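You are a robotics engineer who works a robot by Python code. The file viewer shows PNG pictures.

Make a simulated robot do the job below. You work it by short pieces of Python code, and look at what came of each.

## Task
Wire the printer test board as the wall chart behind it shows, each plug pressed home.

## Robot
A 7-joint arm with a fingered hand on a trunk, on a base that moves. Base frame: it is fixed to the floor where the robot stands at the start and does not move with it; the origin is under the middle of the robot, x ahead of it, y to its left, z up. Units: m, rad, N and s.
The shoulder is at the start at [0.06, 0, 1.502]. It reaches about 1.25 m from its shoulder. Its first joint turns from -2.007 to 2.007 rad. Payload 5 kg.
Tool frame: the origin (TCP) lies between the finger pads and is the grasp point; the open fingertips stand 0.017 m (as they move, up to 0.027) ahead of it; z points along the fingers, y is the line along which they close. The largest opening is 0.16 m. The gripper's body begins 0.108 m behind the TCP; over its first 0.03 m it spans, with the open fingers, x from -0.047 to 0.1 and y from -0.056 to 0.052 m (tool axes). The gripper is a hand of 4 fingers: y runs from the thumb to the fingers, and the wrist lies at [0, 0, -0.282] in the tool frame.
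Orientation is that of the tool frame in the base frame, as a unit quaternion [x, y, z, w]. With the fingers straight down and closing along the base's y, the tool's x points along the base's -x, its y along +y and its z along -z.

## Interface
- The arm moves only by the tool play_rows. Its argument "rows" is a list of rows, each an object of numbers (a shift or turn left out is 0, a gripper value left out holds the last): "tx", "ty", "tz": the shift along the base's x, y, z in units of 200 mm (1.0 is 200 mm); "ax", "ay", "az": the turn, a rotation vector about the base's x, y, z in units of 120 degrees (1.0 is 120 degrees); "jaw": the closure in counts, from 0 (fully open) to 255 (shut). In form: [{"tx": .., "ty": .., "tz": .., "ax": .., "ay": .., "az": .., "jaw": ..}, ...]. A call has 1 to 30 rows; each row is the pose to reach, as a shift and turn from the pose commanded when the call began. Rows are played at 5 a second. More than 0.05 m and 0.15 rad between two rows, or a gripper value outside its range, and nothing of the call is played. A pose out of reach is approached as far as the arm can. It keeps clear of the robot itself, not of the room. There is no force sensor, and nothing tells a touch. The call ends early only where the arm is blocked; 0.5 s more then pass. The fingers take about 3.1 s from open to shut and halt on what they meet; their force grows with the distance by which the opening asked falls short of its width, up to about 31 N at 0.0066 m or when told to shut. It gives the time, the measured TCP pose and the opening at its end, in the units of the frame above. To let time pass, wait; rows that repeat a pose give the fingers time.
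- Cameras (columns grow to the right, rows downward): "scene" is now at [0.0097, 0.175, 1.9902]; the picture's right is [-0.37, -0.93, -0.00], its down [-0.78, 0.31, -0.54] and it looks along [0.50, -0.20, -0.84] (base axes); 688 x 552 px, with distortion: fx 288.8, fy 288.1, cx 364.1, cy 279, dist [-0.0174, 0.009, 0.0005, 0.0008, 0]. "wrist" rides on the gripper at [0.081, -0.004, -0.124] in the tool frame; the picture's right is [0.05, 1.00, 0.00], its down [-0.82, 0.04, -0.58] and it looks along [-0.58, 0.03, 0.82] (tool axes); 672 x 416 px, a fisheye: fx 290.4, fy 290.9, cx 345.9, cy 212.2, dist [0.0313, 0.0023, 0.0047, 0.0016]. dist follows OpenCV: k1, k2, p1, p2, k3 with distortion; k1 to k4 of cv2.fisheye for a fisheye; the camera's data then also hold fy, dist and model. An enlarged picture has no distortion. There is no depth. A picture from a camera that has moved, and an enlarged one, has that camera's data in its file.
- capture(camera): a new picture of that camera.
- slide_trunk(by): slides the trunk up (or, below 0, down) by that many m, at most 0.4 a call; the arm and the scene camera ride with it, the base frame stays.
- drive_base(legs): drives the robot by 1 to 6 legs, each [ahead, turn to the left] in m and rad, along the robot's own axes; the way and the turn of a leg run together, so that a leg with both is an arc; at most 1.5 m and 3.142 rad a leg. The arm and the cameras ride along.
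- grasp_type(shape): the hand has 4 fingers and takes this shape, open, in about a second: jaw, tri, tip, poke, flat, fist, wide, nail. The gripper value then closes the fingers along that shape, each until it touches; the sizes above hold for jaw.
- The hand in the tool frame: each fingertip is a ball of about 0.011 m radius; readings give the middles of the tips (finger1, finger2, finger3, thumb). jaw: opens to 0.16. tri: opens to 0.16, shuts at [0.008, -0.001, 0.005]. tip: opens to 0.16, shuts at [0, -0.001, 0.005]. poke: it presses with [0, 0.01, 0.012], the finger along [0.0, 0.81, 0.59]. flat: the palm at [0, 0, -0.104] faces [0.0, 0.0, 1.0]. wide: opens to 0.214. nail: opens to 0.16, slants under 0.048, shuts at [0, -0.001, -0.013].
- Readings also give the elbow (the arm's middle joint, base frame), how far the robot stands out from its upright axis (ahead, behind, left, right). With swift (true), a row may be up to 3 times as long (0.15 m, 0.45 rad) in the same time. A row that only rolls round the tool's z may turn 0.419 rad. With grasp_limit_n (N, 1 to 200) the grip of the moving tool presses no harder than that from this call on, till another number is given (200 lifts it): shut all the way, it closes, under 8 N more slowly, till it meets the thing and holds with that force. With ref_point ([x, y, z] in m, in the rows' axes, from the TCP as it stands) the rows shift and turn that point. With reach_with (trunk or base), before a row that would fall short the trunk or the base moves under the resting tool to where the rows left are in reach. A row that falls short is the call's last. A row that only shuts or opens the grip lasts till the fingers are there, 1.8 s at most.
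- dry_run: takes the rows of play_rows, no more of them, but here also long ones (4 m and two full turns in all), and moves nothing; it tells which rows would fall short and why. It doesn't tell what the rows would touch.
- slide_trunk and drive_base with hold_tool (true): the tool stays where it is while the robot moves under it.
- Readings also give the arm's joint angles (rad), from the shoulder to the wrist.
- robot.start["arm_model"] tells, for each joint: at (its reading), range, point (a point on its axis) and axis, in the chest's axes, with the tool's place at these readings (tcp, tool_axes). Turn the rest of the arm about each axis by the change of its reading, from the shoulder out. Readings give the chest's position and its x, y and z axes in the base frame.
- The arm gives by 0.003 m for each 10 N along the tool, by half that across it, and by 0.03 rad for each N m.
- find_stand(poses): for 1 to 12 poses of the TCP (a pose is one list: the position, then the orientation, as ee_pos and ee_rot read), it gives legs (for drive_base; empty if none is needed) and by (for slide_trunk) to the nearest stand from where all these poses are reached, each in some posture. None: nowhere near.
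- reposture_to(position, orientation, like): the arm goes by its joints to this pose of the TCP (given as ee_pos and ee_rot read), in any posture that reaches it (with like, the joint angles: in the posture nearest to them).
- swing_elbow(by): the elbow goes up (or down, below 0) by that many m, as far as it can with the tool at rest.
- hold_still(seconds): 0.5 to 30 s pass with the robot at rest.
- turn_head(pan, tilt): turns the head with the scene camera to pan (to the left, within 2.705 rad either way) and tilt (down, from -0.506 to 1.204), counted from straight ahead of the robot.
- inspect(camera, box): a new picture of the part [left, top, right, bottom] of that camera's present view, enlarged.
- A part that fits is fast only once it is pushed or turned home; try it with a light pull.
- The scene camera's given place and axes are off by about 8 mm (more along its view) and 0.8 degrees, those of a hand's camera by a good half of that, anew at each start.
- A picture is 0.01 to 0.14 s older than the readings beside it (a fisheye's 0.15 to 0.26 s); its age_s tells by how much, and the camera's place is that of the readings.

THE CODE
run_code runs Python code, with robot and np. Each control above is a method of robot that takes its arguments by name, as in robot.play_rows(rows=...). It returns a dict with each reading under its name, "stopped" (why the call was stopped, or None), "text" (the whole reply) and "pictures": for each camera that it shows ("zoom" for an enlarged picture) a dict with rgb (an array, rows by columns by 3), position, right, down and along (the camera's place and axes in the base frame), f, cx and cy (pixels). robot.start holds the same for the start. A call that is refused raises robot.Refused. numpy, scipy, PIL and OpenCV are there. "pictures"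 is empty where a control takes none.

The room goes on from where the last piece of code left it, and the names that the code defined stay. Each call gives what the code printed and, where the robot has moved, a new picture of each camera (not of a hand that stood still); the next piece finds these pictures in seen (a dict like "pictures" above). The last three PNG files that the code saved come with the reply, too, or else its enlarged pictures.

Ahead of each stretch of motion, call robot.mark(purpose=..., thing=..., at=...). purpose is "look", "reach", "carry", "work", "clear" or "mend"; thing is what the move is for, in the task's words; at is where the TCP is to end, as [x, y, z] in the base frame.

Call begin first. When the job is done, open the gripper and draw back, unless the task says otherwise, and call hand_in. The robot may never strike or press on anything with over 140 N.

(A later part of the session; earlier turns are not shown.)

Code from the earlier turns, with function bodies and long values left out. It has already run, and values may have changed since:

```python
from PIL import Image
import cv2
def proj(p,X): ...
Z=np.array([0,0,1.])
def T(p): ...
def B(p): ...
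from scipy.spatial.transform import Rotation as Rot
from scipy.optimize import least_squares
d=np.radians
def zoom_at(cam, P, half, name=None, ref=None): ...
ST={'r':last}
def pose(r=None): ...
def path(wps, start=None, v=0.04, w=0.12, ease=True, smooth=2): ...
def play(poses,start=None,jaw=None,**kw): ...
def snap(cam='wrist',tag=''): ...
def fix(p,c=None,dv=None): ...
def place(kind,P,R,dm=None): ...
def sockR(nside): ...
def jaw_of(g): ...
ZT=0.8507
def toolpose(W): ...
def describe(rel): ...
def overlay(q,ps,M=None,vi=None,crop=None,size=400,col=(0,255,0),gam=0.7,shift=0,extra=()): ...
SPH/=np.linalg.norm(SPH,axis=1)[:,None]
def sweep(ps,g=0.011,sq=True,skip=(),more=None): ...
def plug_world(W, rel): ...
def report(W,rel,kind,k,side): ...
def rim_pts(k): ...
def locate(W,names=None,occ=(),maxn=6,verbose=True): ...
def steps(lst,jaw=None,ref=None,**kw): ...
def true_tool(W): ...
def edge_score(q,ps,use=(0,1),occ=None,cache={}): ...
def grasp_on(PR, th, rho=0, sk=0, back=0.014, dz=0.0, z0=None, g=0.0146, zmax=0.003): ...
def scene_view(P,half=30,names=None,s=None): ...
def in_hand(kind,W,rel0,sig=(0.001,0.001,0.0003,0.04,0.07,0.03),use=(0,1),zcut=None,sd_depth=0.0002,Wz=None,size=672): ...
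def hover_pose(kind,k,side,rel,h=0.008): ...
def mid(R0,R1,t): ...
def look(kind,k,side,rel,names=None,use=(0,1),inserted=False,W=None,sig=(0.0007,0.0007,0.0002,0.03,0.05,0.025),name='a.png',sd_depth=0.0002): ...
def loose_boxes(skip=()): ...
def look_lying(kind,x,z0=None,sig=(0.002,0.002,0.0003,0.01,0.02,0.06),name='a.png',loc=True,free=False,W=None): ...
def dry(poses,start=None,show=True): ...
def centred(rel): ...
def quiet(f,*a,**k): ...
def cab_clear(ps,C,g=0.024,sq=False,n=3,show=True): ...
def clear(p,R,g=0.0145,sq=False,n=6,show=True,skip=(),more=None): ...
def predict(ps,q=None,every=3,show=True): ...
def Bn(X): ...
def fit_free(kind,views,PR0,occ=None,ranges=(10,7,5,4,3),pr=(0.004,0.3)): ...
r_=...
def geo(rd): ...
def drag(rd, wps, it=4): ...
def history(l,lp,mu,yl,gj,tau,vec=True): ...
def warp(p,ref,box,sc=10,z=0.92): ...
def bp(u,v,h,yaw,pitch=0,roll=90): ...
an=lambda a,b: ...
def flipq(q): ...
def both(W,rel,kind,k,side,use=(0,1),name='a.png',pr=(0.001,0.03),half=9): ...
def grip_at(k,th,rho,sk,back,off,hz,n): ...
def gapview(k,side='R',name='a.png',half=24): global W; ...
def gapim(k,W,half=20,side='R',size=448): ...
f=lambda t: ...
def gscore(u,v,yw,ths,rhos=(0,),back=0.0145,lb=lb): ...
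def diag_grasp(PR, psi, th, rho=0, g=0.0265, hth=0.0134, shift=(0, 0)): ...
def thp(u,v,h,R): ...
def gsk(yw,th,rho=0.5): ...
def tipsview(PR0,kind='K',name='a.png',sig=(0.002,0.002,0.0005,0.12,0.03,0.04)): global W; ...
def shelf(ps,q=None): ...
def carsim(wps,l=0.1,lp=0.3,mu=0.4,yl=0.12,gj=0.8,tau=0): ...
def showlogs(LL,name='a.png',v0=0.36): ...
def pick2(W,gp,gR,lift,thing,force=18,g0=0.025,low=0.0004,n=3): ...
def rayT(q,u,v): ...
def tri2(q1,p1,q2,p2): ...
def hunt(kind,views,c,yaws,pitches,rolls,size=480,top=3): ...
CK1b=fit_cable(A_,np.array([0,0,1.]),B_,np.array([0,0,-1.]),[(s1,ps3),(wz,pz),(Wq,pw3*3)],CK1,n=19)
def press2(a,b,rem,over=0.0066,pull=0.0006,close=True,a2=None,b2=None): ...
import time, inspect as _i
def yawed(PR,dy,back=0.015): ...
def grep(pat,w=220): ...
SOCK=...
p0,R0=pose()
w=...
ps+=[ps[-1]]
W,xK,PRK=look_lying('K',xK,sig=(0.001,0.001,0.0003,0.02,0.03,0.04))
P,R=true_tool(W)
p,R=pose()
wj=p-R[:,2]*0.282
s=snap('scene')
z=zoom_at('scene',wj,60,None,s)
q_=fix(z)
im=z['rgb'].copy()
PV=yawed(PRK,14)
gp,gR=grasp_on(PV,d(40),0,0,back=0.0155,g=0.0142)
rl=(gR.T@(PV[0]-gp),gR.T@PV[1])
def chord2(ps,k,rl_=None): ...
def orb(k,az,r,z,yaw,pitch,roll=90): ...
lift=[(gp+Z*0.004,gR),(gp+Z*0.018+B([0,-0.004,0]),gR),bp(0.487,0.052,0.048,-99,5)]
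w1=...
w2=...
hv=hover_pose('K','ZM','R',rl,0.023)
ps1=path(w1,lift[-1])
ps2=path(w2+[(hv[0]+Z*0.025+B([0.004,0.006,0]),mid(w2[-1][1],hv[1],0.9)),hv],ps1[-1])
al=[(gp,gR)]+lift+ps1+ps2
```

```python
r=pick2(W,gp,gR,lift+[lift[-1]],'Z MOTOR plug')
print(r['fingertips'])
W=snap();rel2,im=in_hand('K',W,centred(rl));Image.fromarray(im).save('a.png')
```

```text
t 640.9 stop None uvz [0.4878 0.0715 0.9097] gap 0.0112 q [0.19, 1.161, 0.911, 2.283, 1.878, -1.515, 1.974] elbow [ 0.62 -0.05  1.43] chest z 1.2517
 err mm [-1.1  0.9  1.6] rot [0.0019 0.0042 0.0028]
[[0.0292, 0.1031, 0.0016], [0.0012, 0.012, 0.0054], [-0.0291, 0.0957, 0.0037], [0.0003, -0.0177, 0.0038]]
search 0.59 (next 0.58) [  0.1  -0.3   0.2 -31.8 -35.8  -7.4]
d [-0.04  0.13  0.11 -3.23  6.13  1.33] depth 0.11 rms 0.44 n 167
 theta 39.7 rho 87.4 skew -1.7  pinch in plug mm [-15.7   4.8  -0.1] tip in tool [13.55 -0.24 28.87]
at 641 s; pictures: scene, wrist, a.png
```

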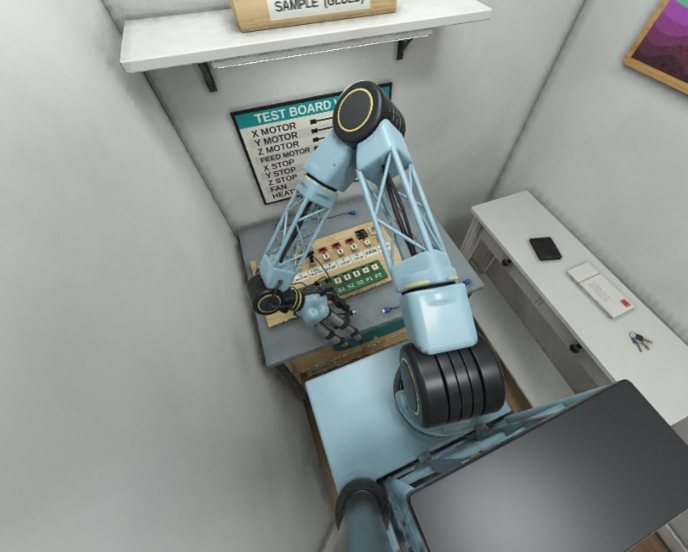

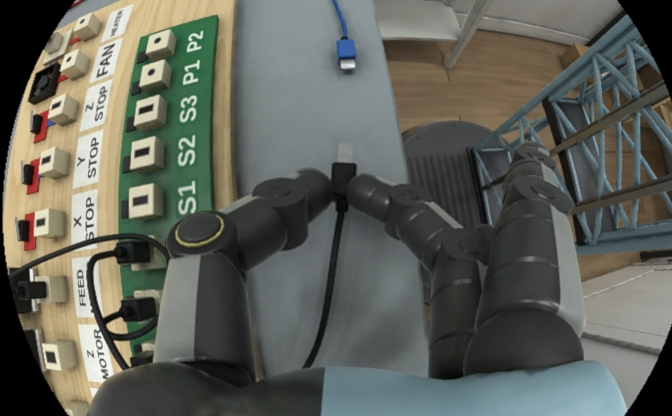

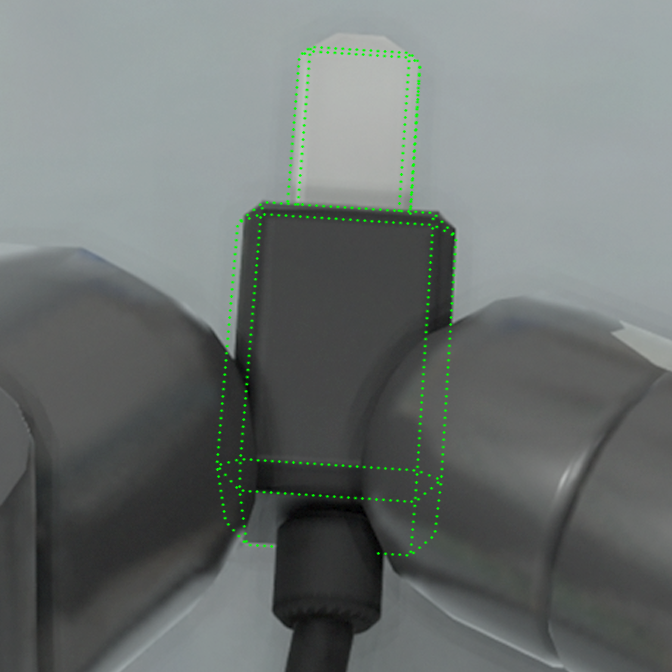

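```python
locate(W);rel3=both(W,rel2,'K','ZM','R',pr=(0.002,0.1))
```

```text
cam  S1:30/0.06 S2:28/0.11 S3:23/0.10 P1:22/0.13 P2:21/0.10 dv [ 0.97 -1.2  -0.26 -0.3  -0.44  0.36] sd [0.36 0.32 0.38]
 theta 40.5 rho 87.7 skew 0.7  pinch in plug mm [-17.1   7.1  -0.8] tip in tool [13.14 -0.58 31.18]
tip - socket mm [-256.26 -129.07    9.6 ] front [-254.56 -117.4    10.52] rot err deg [-71.93 -61.69 -77.22]
at 648 s; pictures: a.png
```

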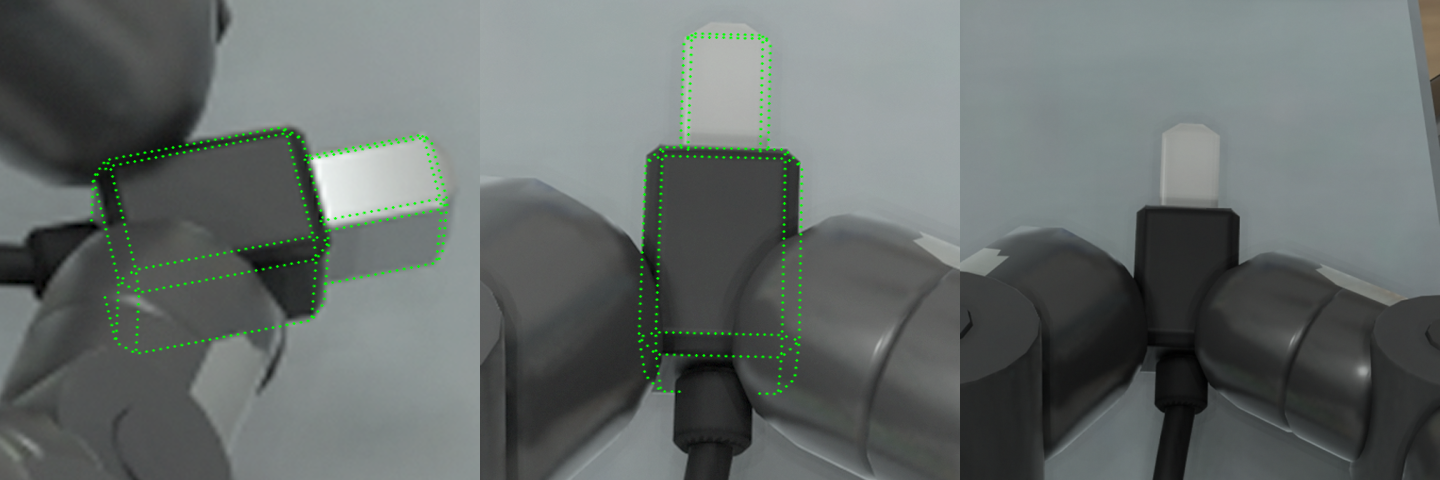

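```python
r_=robot.capture(camera='wrist');print(r_['fingertips'],r_['finger_gap'],r_['clock'])
ST['r']={**ST['r'],**{k:v for k,v in r_.items() if k not in('pictures','text')}}
W=snap();locate(W);rel4=both(W,rel3,'K','ZM','R',pr=(0.002,0.1))
```

```text
Traceback (most recent call last):
  File "code475", line 1, in <module>
    r_=robot.capture(camera='wrist');print(r_['fingertips'],r_['finger_gap'],r_['clock'])
                                           ~~^^^^^^^^^^^^^^
KeyError: 'fingertips'
at 652 s; pictures: none, as the robot has not moved
```

```python
W=snap();locate(W);rel4=both(W,rel3,'K','ZM','R',pr=(0.002,0.1))
```

```text
cam  S1:28/0.08 S2:19/0.11 S3:27/0.08 P1:24/0.10 P2:20/0.11 XS:7/1.69 dv [ 1.01 -1.25 -0.22 -0.52 -0.69  0.51] sd [0.36 0.33 0.38]
 theta 40.6 rho 88.0 skew 1.2  pinch in plug mm [-17.6   7.   -0.8] tip in tool [13.46 -0.88 31.48]
tip - socket mm [-255.92 -129.46    9.31] front [-254.32 -117.78   10.22] rot err deg [-71.46 -62.44 -77.31]
at 659 s; pictures: a.png
```

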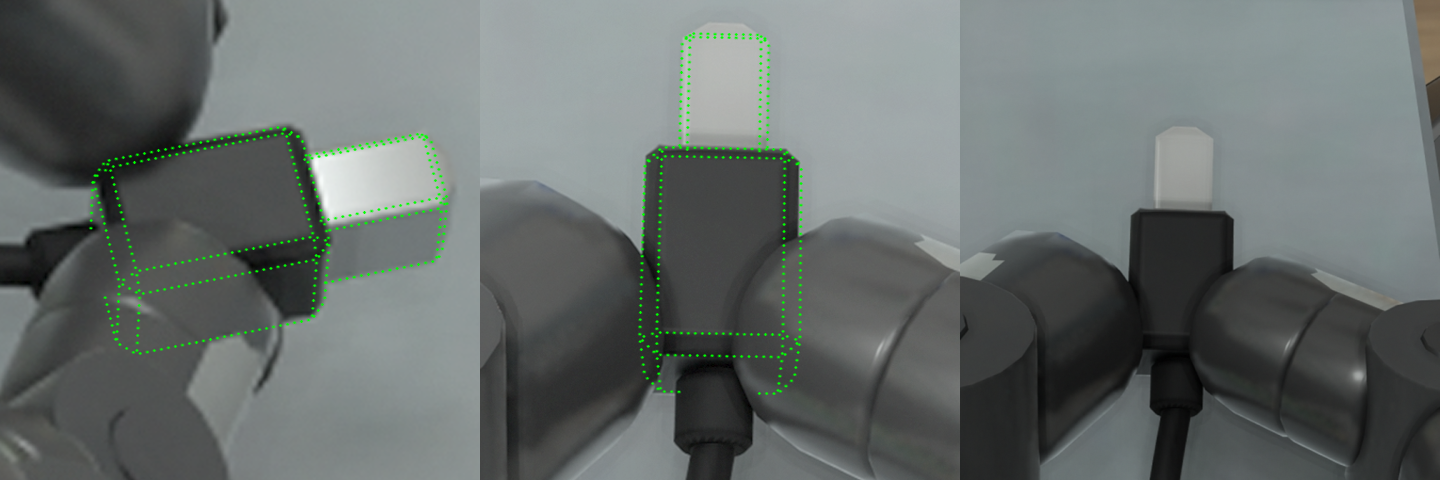

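```python
rl=rel=rel4
w1=[orb('M4',220,0.172,0.945,-100,18),orb('M4',241,0.208,0.98,-96,33),orb('M4',269,0.221,0.99,-80,42),orb('M4',300,0.221,0.99,-55,42)]
ps1=path(w1);print(chord2(ps1,'M4'));predict(ps1,show=False)
hv=hover_pose('K','ZM','R',rl,0.023)
if dry(ps1):
    robot.mark(purpose='carry',thing='Z MOTOR plug',at=list(hover_pose('K','ZM','R',rl,0.0)[0]))
    r=play(ps1);print(r['fingertips'])
    sv=quiet(scene_view,B([0.67,0.02,0.93]),60);Image.fromarray(sv['rgb']).save('a.png')
```

```text
[0.14  0.145 0.156 0.174 0.194 0.207 0.215 0.218 0.214 0.212 0.213 0.216 0.217]
  elbow max v -0.08 max u 0.60  min q6 -1.48  q7 0.36..1.96  q5 1.76..1.86
t 666.6 stop None uvz [ 0.735  -0.0954  1.0064] gap 0.0094 q [0.899, 0.829, 1.018, 2.063, 1.983, -0.873, 0.264] elbow [ 0.42 -0.28  1.57] chest z 1.2518
 err mm [ 4.2  0.1 -5.5] rot [-0.0057  0.0007 -0.0089]
[[0.0292, 0.1031, 0.0016], [0.0, 0.0117, 0.0047], [-0.0305, 0.0944, 0.0052], [0.0003, -0.0177, 0.0038]]
at 668 s; pictures: scene, wrist, a.png
```

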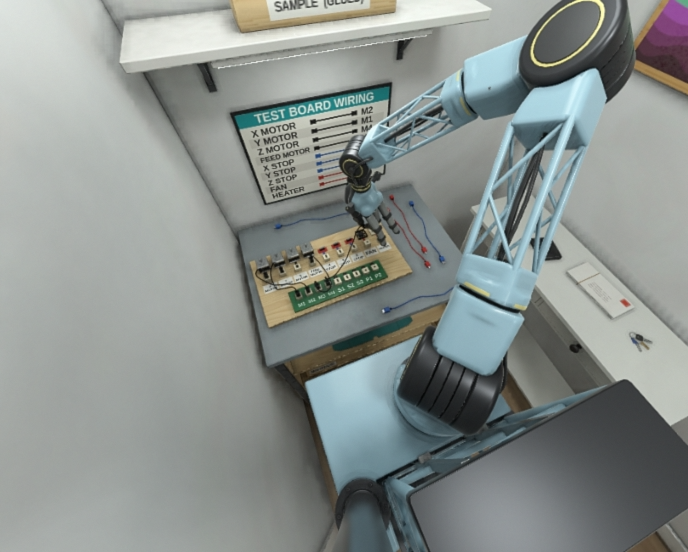

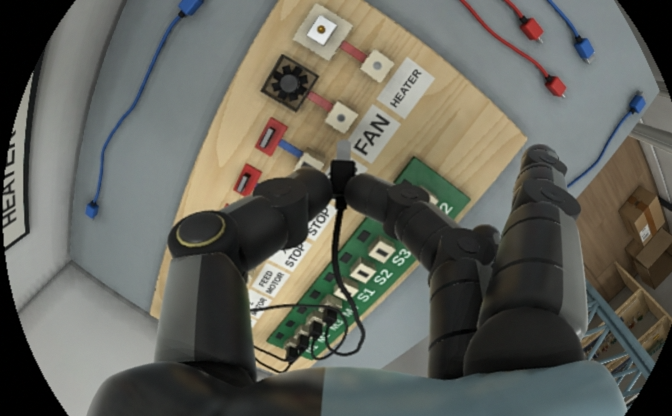

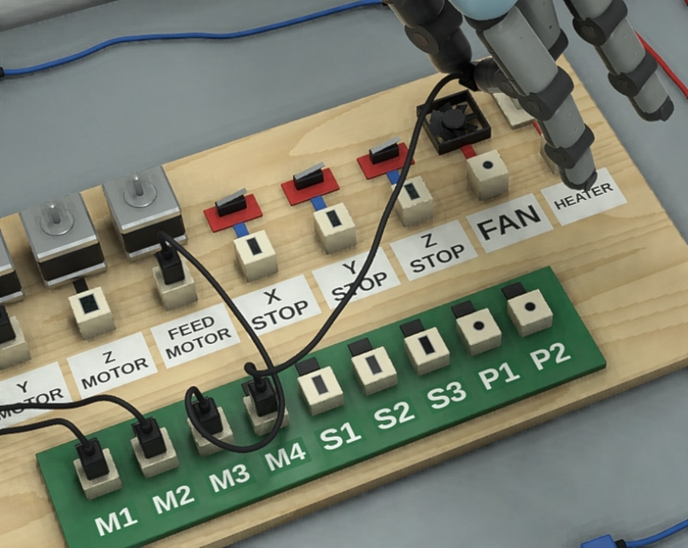

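```python
w2=[orb('M4',335,0.229,0.993,-24,42),orb('M4',10,0.226,0.997,6,46),orb('M4',36,0.218,1.0,22,56),bp(0.765,0.212,0.127,16,72)]
ps2=path(w2+[(hv[0]+Z*0.025+B([0.004,0.006,0]),mid(w2[-1][1],hv[1],0.9)),hv]);ps2+=[ps2[-1]]
print(chord2(ps2,'M4'));predict(ps2,every=5);shelf(ps2);sweep(ps2,0.012,True)
if dry(ps2):
    r=play(ps2);print(r['fingertips'])
    sv=quiet(scene_view,B([0.68,0.13,0.92]),55);Image.fromarray(sv['rgb']).save('b.png')
    W,rel=look('K','ZM','R',rel)
```

```text
[0.218 0.22  0.223 0.225 0.226 0.225 0.224 0.225 0.226 0.226 0.225 0.227 0.222 0.21  0.196 0.185 0.172 0.158 0.146 0.141 0.141]
0 [ 0.88  0.85  1.02  2.04  1.98 -0.89  0.22] [ 0.43 -0.28  1.57] 
5 [ 0.73  0.99  1.11  1.84  1.96 -1.   -0.3 ] [ 0.5  -0.25  1.51] 
10 [ 0.49  1.11  1.19  1.69  2.03 -1.19 -0.74] [ 0.57 -0.18  1.46] 
15 [ 0.33  1.25  1.15  1.46  2.29 -1.55 -0.82] [ 0.62 -0.11  1.39] 
20 [ 0.34  1.38  1.08  1.33  2.41 -1.66 -0.78] [ 0.63 -0.13  1.33] 
  elbow max v -0.11 max u 0.63  min q6 -1.67  q7 -0.86..0.22  q5 1.96..2.41
  shelf (with 5 cm for brackets) 0.036  left wall 0.070
  min clearance [((21.0, 'f1tip', 'motFM'), 19), ((21.0, 'f1tip', 'motFM'), 20), ((29.2, 'f1dip', 'shaftFM'), 18)]
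t 676.2 stop None uvz [0.7492 0.1713 0.9447] gap 0.0088 q [0.342, 1.374, 1.084, 1.339, 2.423, -1.662, -0.778] elbow [ 0.63 -0.13  1.33] chest z 1.2523
 err mm [-1.3  2.6  1.1] rot [ 0.0049  0.0066 -0.0005]
[[0.0298, 0.1068, -0.0008], [0.0005, 0.0116, 0.0053], [-0.0302, 0.0945, 0.004], [0.0003, -0.0177, 0.0038]]
search 0.42 (next 0.41) [ 2.4 -0.3 -0.   6.3 11.4  4.1]
d [  0.02   0.02   0.01  -3.65   2.34 -14.27] depth 0.0 rms 0.41 n 127
 theta 40.0 rho 87.5 skew 2.0  pinch in plug mm [-19.8   6.3  -0.6] tip in tool [15.22 -1.66 32.87]
cam  ZM:25/0.07 XS:29/0.03 YS:18/0.03 ZS:15/0.62 S1:21/0.09 S2:22/0.09 dv [-1.8   0.53 -0.48 -0.58 -0.41 -0.24] sd [0.21 0.14 0.22]
tip - socket mm [-1.42  2.92 23.32] front [-1.24  2.7  35.15] rot err deg [ 1.03  0.87 -0.1 ]
at 681 s; pictures: scene, wrist, b.png, a.png
```

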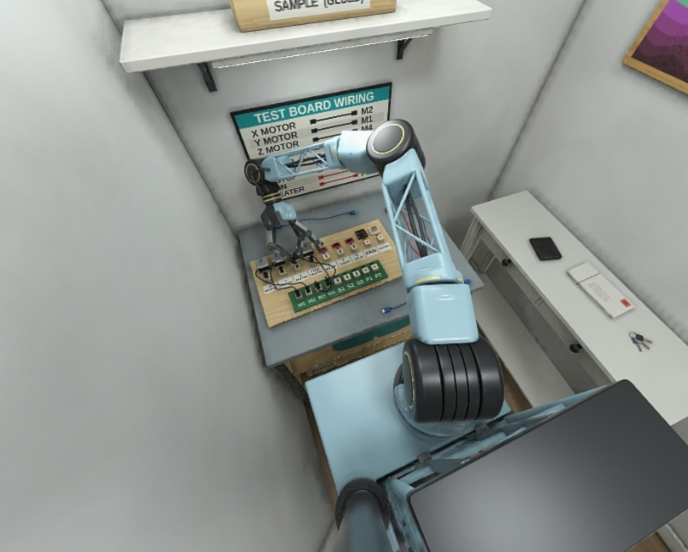

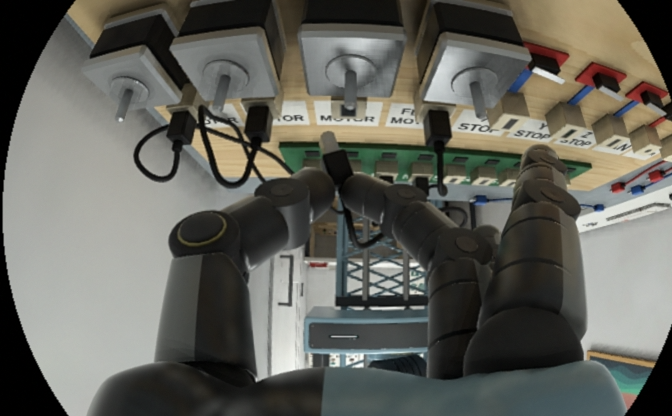

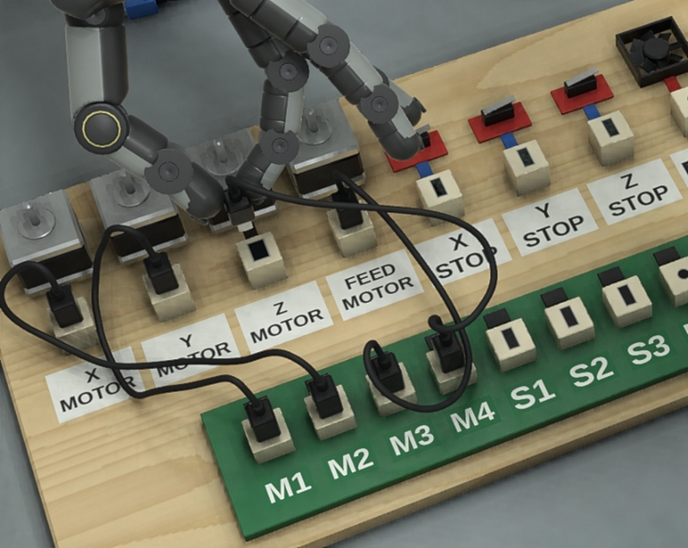

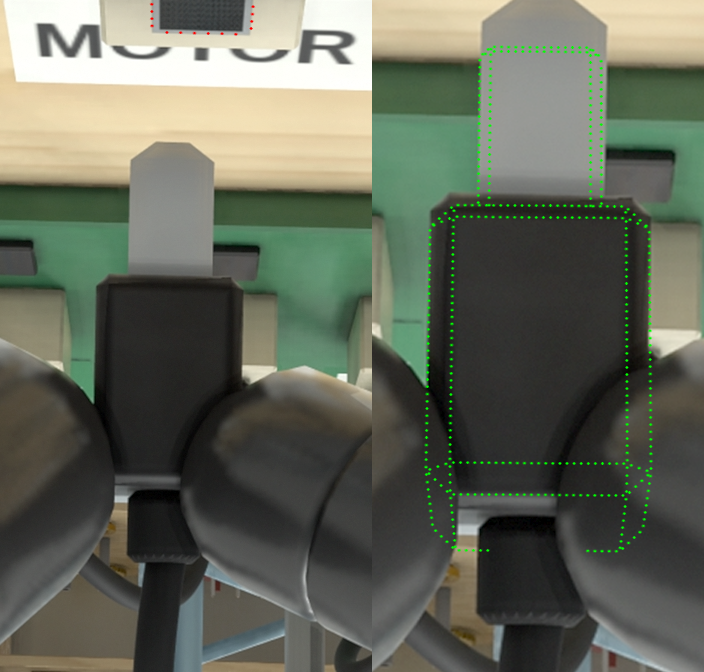

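```python
W=snap();P,R=toolpose(W);z=zoom_at('wrist',P+R@np.array([0.005,0,0.012]),56,'a.png',W)
s=snap('scene');z2=zoom_at('scene',P+R@np.array([0.005,0,0.012]),14,'b.png',s)
```

```text
at 681 s; pictures: a.png, b.png
```

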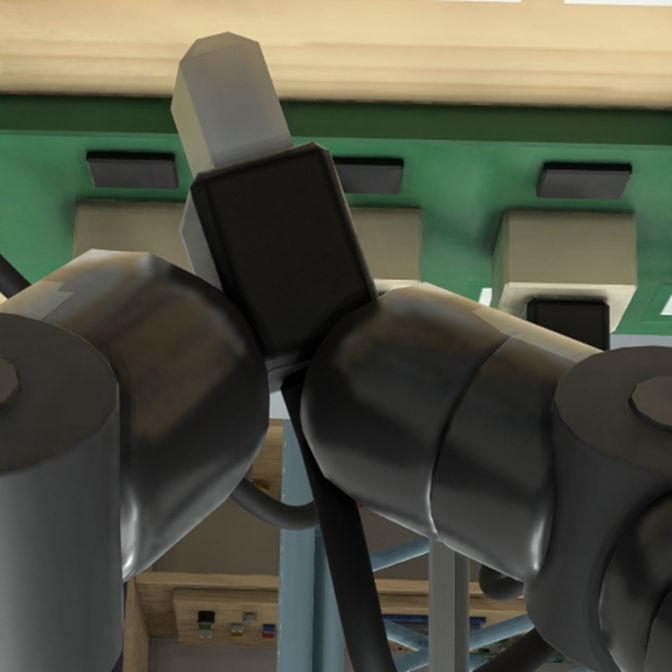

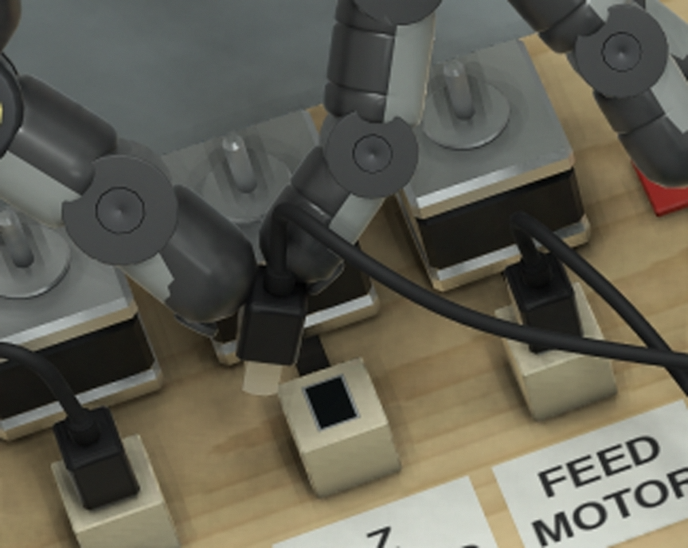

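```python
t0=time.time();W['dv']=np.array([-1.8,0.53,-0.48,-0.58,-0.41,-0.24])/1000
wq=fix(z,None,W['dv']);sq_=fix(z2,None,np.array([0.07,-0.07,-0.29,0.17,0.18,-0.12])/1000)
Pp,Rp=plug_world(W,rel)
ob=[(wq,(0,.0066,-.0063),(197,183)),(wq,(0,.0066,.0063),(320,150)),(wq,(.0125,.003,0),(226,36)),(wq,(-.0199,.0066,-.0063),(270,365)),
    (sq_,(0,-.0066,-.0063),(239,356)),(sq_,(0,-.0066,.0063),(294,366)),(sq_,(-.0199,-.0066,-.0063),(249,311)),(sq_,(-.0199,-.0066,.0063),(302,320))]
bld=lambda x:(Pp+x[:3],Rot.from_rotvec(x[3:]).as_matrix()@Rp)
def f_(x):
    a,b=bld(x);return np.concatenate([proj(q,a+b@np.array(X))-uv for q,X,uv in ob])
s_=least_squares(f_,np.zeros(6),x_scale=[.001]*3+[.05]*3);PRn=bld(s_.x);print(np.round(s_.fun))
P,R=true_tool(W);ft=np.array(W['rd']['fingertips']);occ=[P+R@ft[3]+SPH*0.015,P+R@(ft[1]-[0,0.003,0])+SPH*0.014]
PRn=fit_free('K',[sq_,wq],PRn,occ=occ,ranges=(7,5,3))
rel5=(R.T@(PRn[0]-P),R.T@PRn[1]);describe(rel5);report(W,rel5,'K','ZM','R')
Image.fromarray(np.hstack([overlay(q,place('K',*PRn),size=480) for q in (sq_,wq)])).save('a.png')
for h in (0.002,-0.006):
    hp_=hover_pose('K','ZM','R',rel5,h);clear(*hp_,0.008,True,skip=('ZM',),n=6)
print(time.time()-t0)
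```

```text
[  7. -13.   5.  -5.  -7.  10.  -6.   8.  -2.   0.  -3.  -4.   2.   4.   4.   1.]
front [0.7415 0.1782 0.9192] axis [ 0.16  0.33 -0.93] y [ 0.98 -0.16  0.11] z [-0.12 -0.93 -0.35] sd [0.14 0.04 0.08] rms 0.65 low 0.9065
 theta 50.5 rho 67.3 skew 20.2  pinch in plug mm [-23.    7.5  -2.7] tip in tool [ 20.13 -11.93  31.81]
tip - socket mm [ 3.1  13.36 20.77] front [ 1.26  9.44 31.78] rot err deg [ 20.18  -7.35 -10.18]
   [(7.8, 'thpip', 'shaftYM'), (9.6, 'thdip', 'bootYM'), (10.5, 'thdip', 'plugYM'), (15.6, 'thdip', 'motYM'), (18.0, 'f1dip', 'shaftFM'), (18.8, 'thdip', 'motZM')]
   [(3.8, 'thpip', 'shaftYM'), (5.8, 'thdip', 'bootYM'), (6.4, 'thdip', 'plugYM'), (9.7, 'thdip', 'motYM'), (12.2, 'f1dip', 'shaftFM'), (13.6, 'thdip', 'motZM')]
1.040863275527954
at 681 s; pictures: a.png
```

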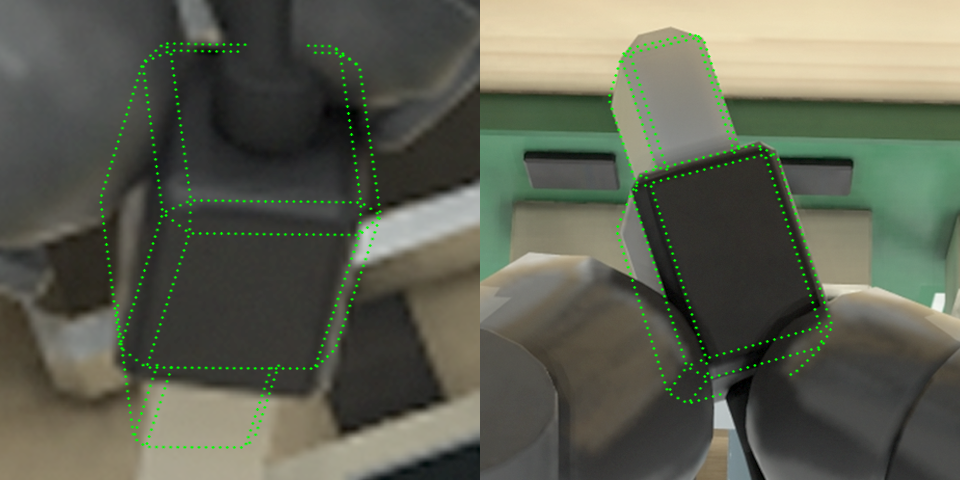

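```python
PR0=bld(s_.x);print('pnp',T(PR0[0]),np.round(T(PR0[1].T),2).tolist() if False else [np.round(T(PR0[1][:,i]),2).tolist() for i in range(3)])
rs=np.random.RandomState(0);res=[]
for i in range(14):
    PRi=(PR0[0]+rs.randn(3)*0.0008*(i>0),Rot.from_rotvec(rs.randn(3)*0.12*(i>0)).as_matrix()@PR0[1])
    try: PRf=quiet(fit_free,'K',[sq_,wq],PRi,occ=occ,ranges=(14,10,7,5,3))
    except Exception as e: continue
    res.append(([edge_score(q,place('K',*PRf),(0,1),occ) for q in (sq_,wq)],PRf))
res.sort(key=lambda a:-sum(a[0]))
for sc,PRf in res[:5]: print(np.round(sc),T(PRf[0]),[np.round(T(PRf[1][:,i]),2).tolist() for i in range(2)])
Image.fromarray(np.vstack([np.hstack([overlay(q,place('K',*PRx),size=480,gam=0.5) for q in (sq_,wq)]) for PRx in (PR0,res[0][1])])).save('a.png')
```

```text
pnp [0.7411 0.1782 0.9191] [[0.21, 0.31, -0.93], [0.95, -0.28, 0.12], [-0.23, -0.91, -0.36]]
[224. 499.] [0.7403 0.1784 0.9182] [[0.1, 0.3, -0.95], [0.98, -0.19, 0.04]]
[185. 535.] [0.7403 0.1783 0.9185] [[0.18, 0.33, -0.93], [0.98, -0.17, 0.13]]
[185. 533.] [0.7402 0.1783 0.9185] [[0.18, 0.33, -0.93], [0.98, -0.17, 0.12]]
[185. 532.] [0.7402 0.1783 0.9184] [[0.17, 0.33, -0.93], [0.98, -0.17, 0.12]]
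[179. 537.] [0.7405 0.1783 0.9185] [[0.19, 0.33, -0.92], [0.98, -0.17, 0.13]]
at 681 s; pictures: a.png
```

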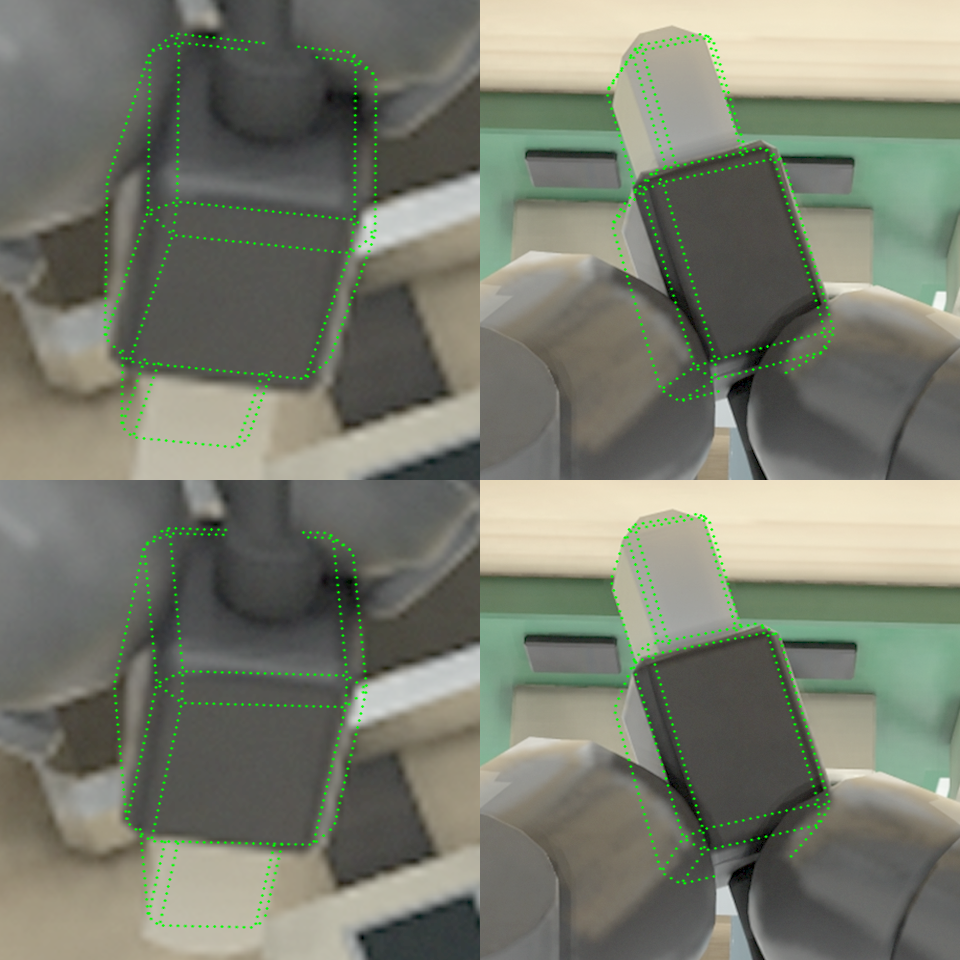

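```python
z_old,z2_old=z,z2
P,R=toolpose(W);c_=P+R@np.array([0.005,0,0.012])
z=zoom_at('wrist',c_,56,None,W);z2=zoom_at('scene',c_,14,None,s)
Image.fromarray(np.hstack([z_old['rgb'],z['rgb']])).save('a.png');Image.fromarray((255*(np.hstack([z2_old['rgb'],z2['rgb']])/255.)**0.6).astype(np.uint8)).save('b.png')
```

```text
at 681 s; pictures: a.png, b.png
```

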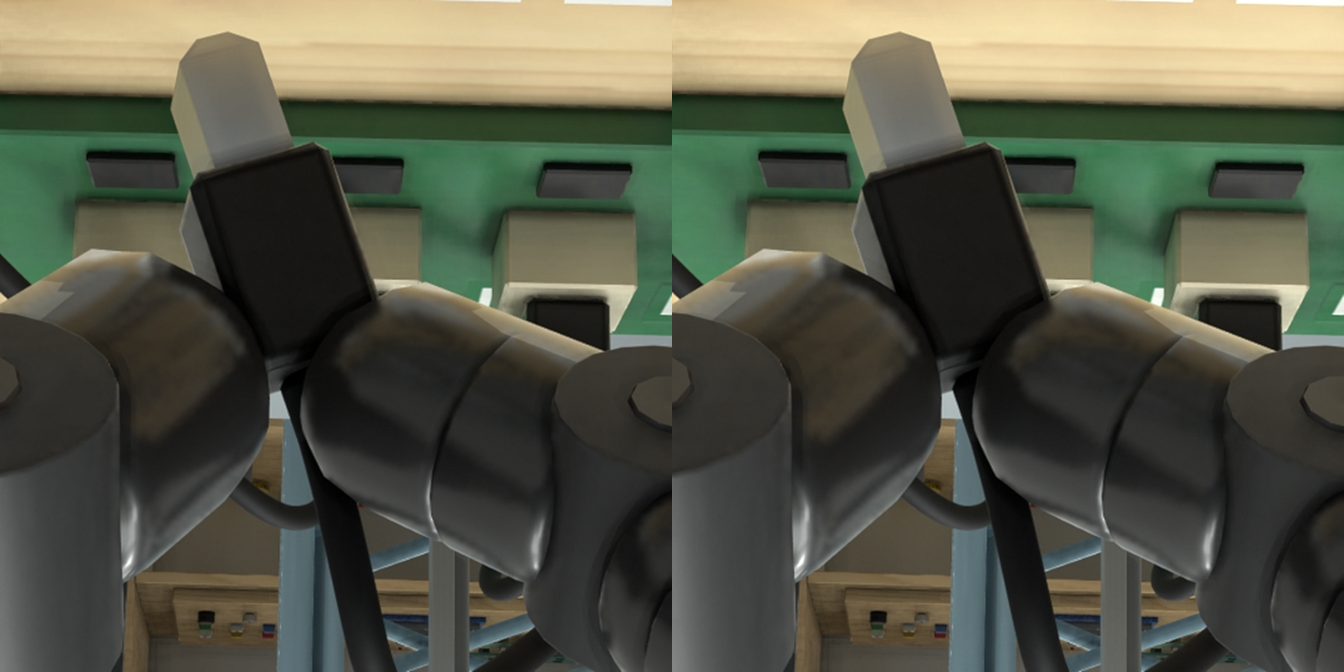

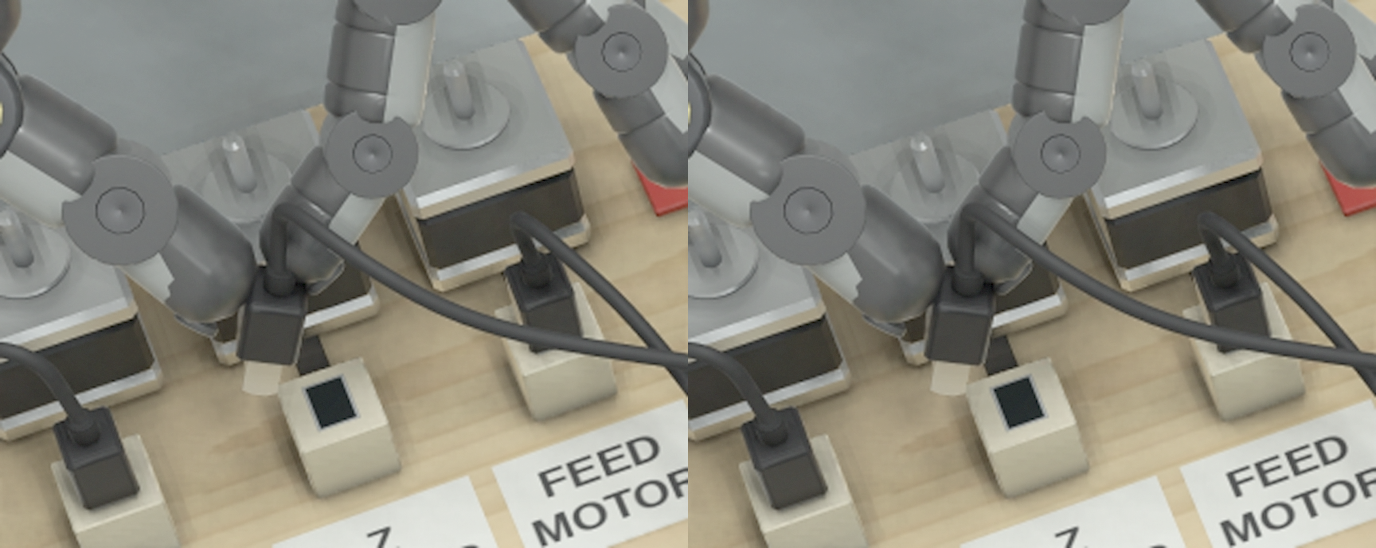

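```python
PRn=(res[0][1][0]*0.6+res[1][1][0]*0.4,mid(res[0][1][1],res[1][1][1],0.4));P,R=true_tool(W)
rel=(R.T@(PRn[0]-P),R.T@PRn[1]);describe(rel);e,er,tip=report(W,rel,'K','ZM','R')
for h in (0.005,-0.007):
    hp_=hover_pose('K','ZM','R',rel,h);clear(*hp_,0.008,True,skip=('ZM',),n=5)
hp_=hover_pose('K','ZM','R',rel,0.006);predict(path([hp_]),show=False);shelf([hp_])
tg=np.r_[-e[0],-e[1],0.0065-e[2]]
L_=[(*(tg*np.array([f,f,f**1.5])),*(-er*f)) for f in (0.1,0.3,0.55,0.78,0.93,1,1)]
robot.mark(purpose='mend',thing='Z MOTOR plug',at=list(hp_[0]))
r=steps(L_,ref=tip-P);print(r['fingertips'])
W=snap();P,R=toolpose(W);c_=P+R@(rel[0]+rel[1][:,0]*0.003);z=zoom_at('wrist',c_,56,'a.png',W);z2=zoom_at('scene',c_,14,'b.png')
```

```text
theta 49.0 rho 67.6 skew 19.3  pinch in plug mm [-23.9   8.2  -2.8] tip in tool [ 19.66 -11.93  33.5 ]
tip - socket mm [ 1.62 13.32 19.8 ] front [ 0.06  9.58 30.91] rot err deg [ 19.22  -5.81 -11.58]
   [(12.3, 'thdip', 'bootYM'), (12.9, 'thpip', 'shaftYM'), (13.5, 'thdip', 'plugYM'), (19.7, 'thdip', 'motYM'), (20.3, 'f1dip', 'shaftFM')]
   [(5.8, 'thdip', 'bootYM'), (5.8, 'thpip', 'shaftYM'), (6.5, 'thdip', 'plugYM'), (10.3, 'thdip', 'motYM'), (11.1, 'f1dip', 'shaftFM')]
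  elbow max v -0.01 max u 0.65  min q6 -1.94  q7 -0.79..-0.78  q5 2.32..2.41
  shelf (with 5 cm for brackets) 0.101  left wall 0.029
t 682.8 stop None uvz [0.7523 0.1719 0.9337] gap 0.0023 q [0.105, 1.412, 0.941, 1.147, 2.325, -1.941, -0.785] elbow [ 0.65 -0.02  1.31] chest z 1.2523
[[0.0298, 0.1068, -0.0008], [0.0, 0.0104, 0.0066], [-0.0302, 0.0945, 0.004], [0.0003, -0.0118, 0.0036]]
at 683 s; pictures: scene, wrist, a.png, b.png
```

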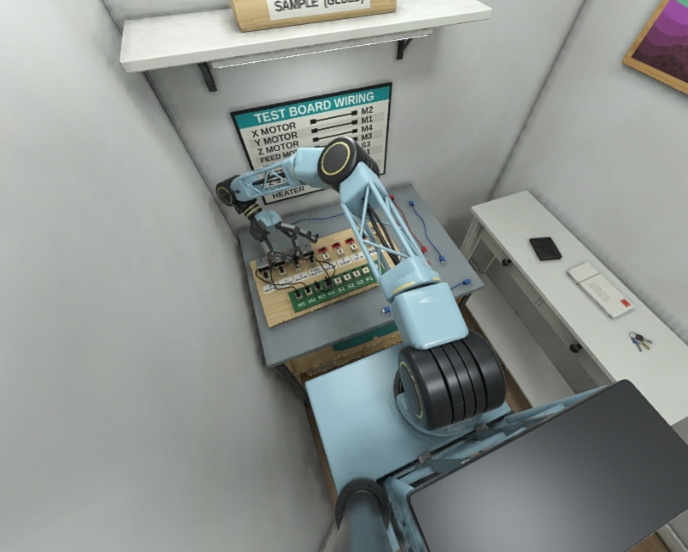

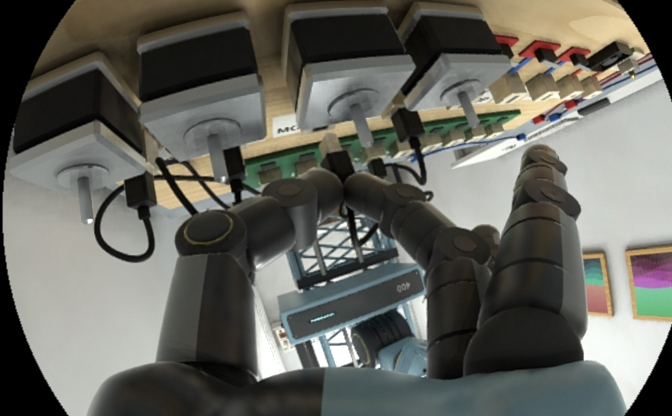

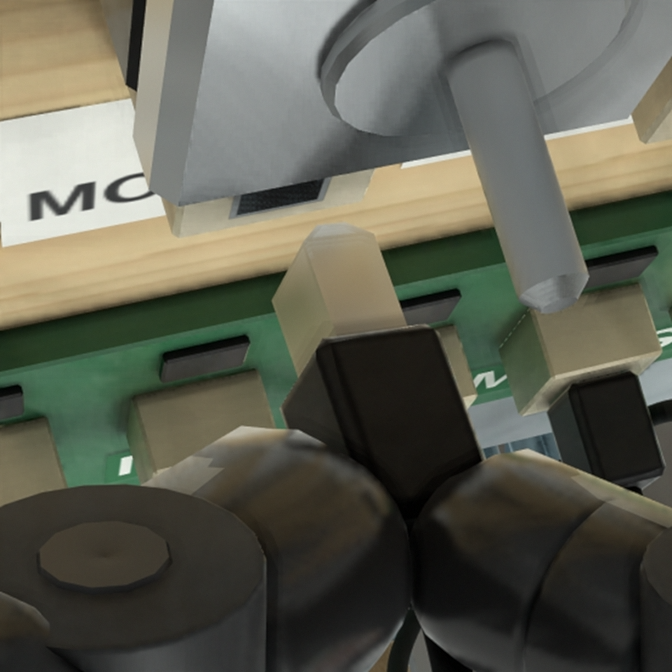

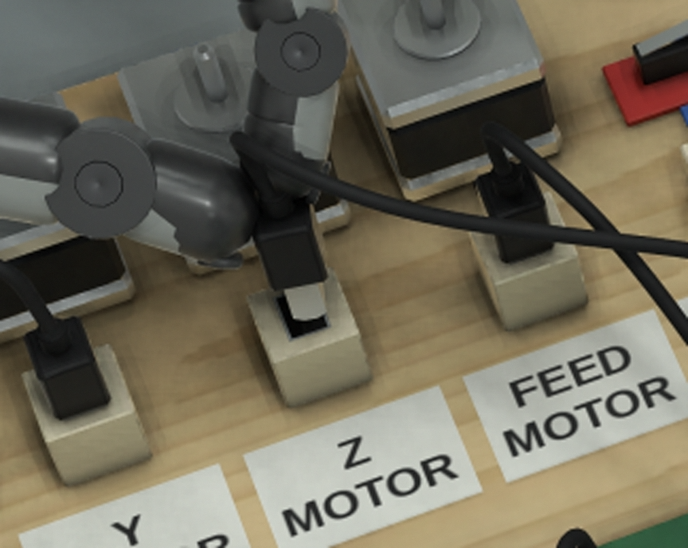

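```python
sq_=fix(z2,None,np.array([0.07,-0.07,-0.29,0.17,0.18,-0.12])/1000)
def ovl(q,PRx,k,size=560,crop=None):
    return overlay(q,place('K',*PRx),size=size,gam=0.55,extra=[rim_pts(k)[0]],crop=crop)
W['dv']=np.zeros(6);wq=fix(z,None,W['dv'])
Pp,Rp=plug_world(W,rel);P,R=true_tool(W);ft=np.array(W['rd']['fingertips']);occ=[P+R@ft[3]+SPH*0.0145,P+R@ft[1]+SPH*0.012]
rs=np.random.RandomState(0);res=[]
for i in range(12):
    Rz=Rot.from_rotvec(Z*d(-12)+rs.randn(3)*0.08*(i>0)).as_matrix()
    PRi=(Pp+rs.randn(3)*0.001*(i>0),Rz@Rp)
    try: PRf=quiet(fit_free,'K',[sq_,wq],PRi,occ=occ,ranges=(20,14,10,7,5,3))
    except Exception as e: continue
    res.append(([edge_score(q,place('K',*PRf),(0,1),occ) for q in (sq_,wq)],PRf))
res.sort(key=lambda a:-sum(a[0]))
for sc,PRf in res[:5]: print(np.round(sc),np.round((T(PRf[0]+PRf[1][:,0]*0.0118)-SOCK['ZM'])*1000,1),np.round(np.degrees(T(Rot.from_matrix(PRf[1]@sockR('R').T).as_rotvec())),1))
Image.fromarray(np.hstack([ovl(q,res[0][1],'ZM') for q in (sq_,wq)])).save('a.png')
```

```text
[213. 551.] [-3.1 -2.   8.3] [ -1.8   5.8 -11.7]
[214. 551.] [-3.1 -2.   8.3] [ -1.7   5.6 -11.7]
[214. 551.] [-3.1 -2.   8.3] [ -1.7   5.6 -11.7]
[214. 550.] [-3.1 -2.   8.3] [ -1.7   5.6 -11.7]
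[213. 551.] [-3.1 -2.   8.3] [ -1.7   5.6 -11.7]
at 683 s; pictures: a.png
```

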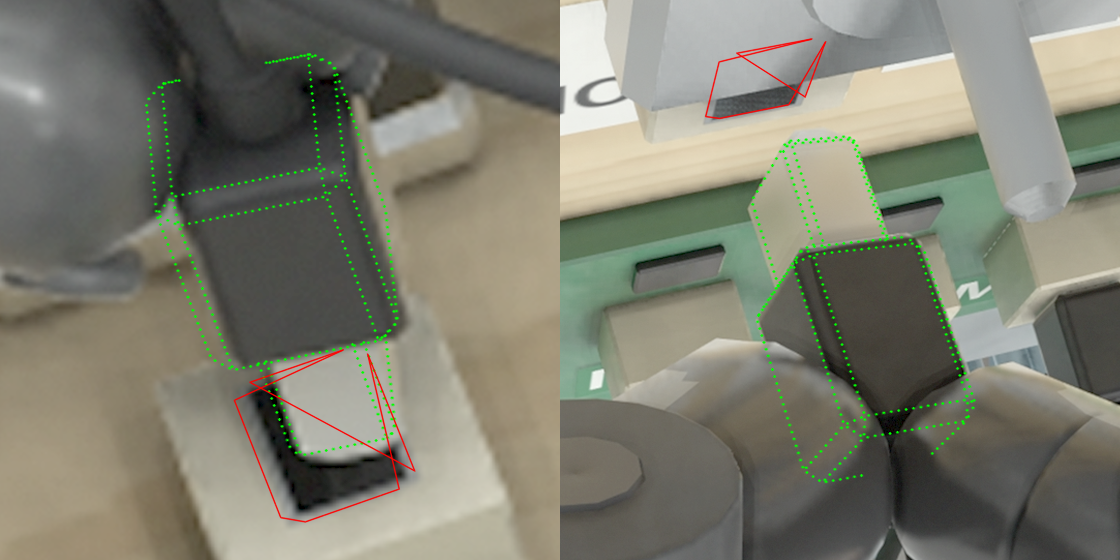

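```python
PRn=res[0][1];rel=(R.T@(PRn[0]-P),R.T@PRn[1]);e,er,tip=report(W,rel,'K','ZM','R')
print('wrist now',T(P-R[:,2]*0.282))
for rv in ((1.7,-5.6,11.7),(3.5,-5.6,10.5),(4.5,-6.5,10)):
    dR=Rot.from_rotvec(B(d(np.array(rv)))).as_matrix();R2=dR@R;P2=tip+dR@(P-tip)+B([0.0031,0.0016,-0.0083-0.007])
    print(rv,'wrist',T(P2-R2[:,2]*0.282));clear(P2,R2,0.003,True,skip=('ZM',),n=5)
```

```text
tip - socket mm [-3.14 -2.05  8.23] front [-1.91 -1.8  19.99] rot err deg [ -1.84   5.82 -11.71]
wrist now [0.9446 0.2813 1.1085]
(1.7, -5.6, 11.7) wrist [0.8991 0.3138 1.1151]
   [(-4.8, 'wj', 'leftwall'), (-0.8, 'thm', 'bootYM'), (3.2, 'thdip', 'plugYM'), (10.8, 'f1d', 'shaftFM'), (17.7, 'f2dip', 'shaftZM')]
(3.5, -5.6, 10.5) wrist [0.9026 0.3031 1.119 ]
   [(1.5, 'thm', 'bootYM'), (5.2, 'thdip', 'plugYM'), (5.9, 'wj', 'leftwall'), (10.5, 'f1d', 'shaftFM'), (17.3, 'f1tip', 'motFM')]
(4.5, -6.5, 10) wrist [0.9004 0.2971 1.1237]
   [(2.5, 'thm', 'bootYM'), (6.2, 'thdip', 'plugYM'), (10.5, 'f1dip', 'shaftFM'), (11.9, 'wj', 'leftwall'), (16.9, 'f1tip', 'motFM')]
at 683 s; pictures: none, as the robot has not moved
```

```python
tg=np.array([0.0031,0.0016,0.0033-0.0082]);rv=d(np.array([3.8,-6,10.5]))
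L_=[(*(tg*np.array([f,f,f**1.5])),*(rv*f)) for f in (0.15,0.45,0.8,1,1)]
r=steps(L_,ref=tip-P);print(r['fingertips'])
W=snap();P,R=toolpose(W);c_=P+R@(rel[0]+rel[1][:,0]*0.003);z=zoom_at('wrist',c_,56,'a.png',W);z2=zoom_at('scene',c_,14,'b.png')
```

```text
t 684.2 stop None uvz [0.7497 0.1728 0.9304] gap 0.0009 q [0.099, 1.316, 0.901, 1.3, 2.253, -1.791, -0.892] elbow [ 0.64 -0.01  1.35] chest z 1.2499
[[0.0298, 0.1068, -0.0008], [0.0, 0.0104, 0.0066], [-0.0302, 0.0944, 0.0057], [0.0003, -0.0118, 0.0036]]
at 684 s; pictures: scene, wrist, a.png, b.png
```

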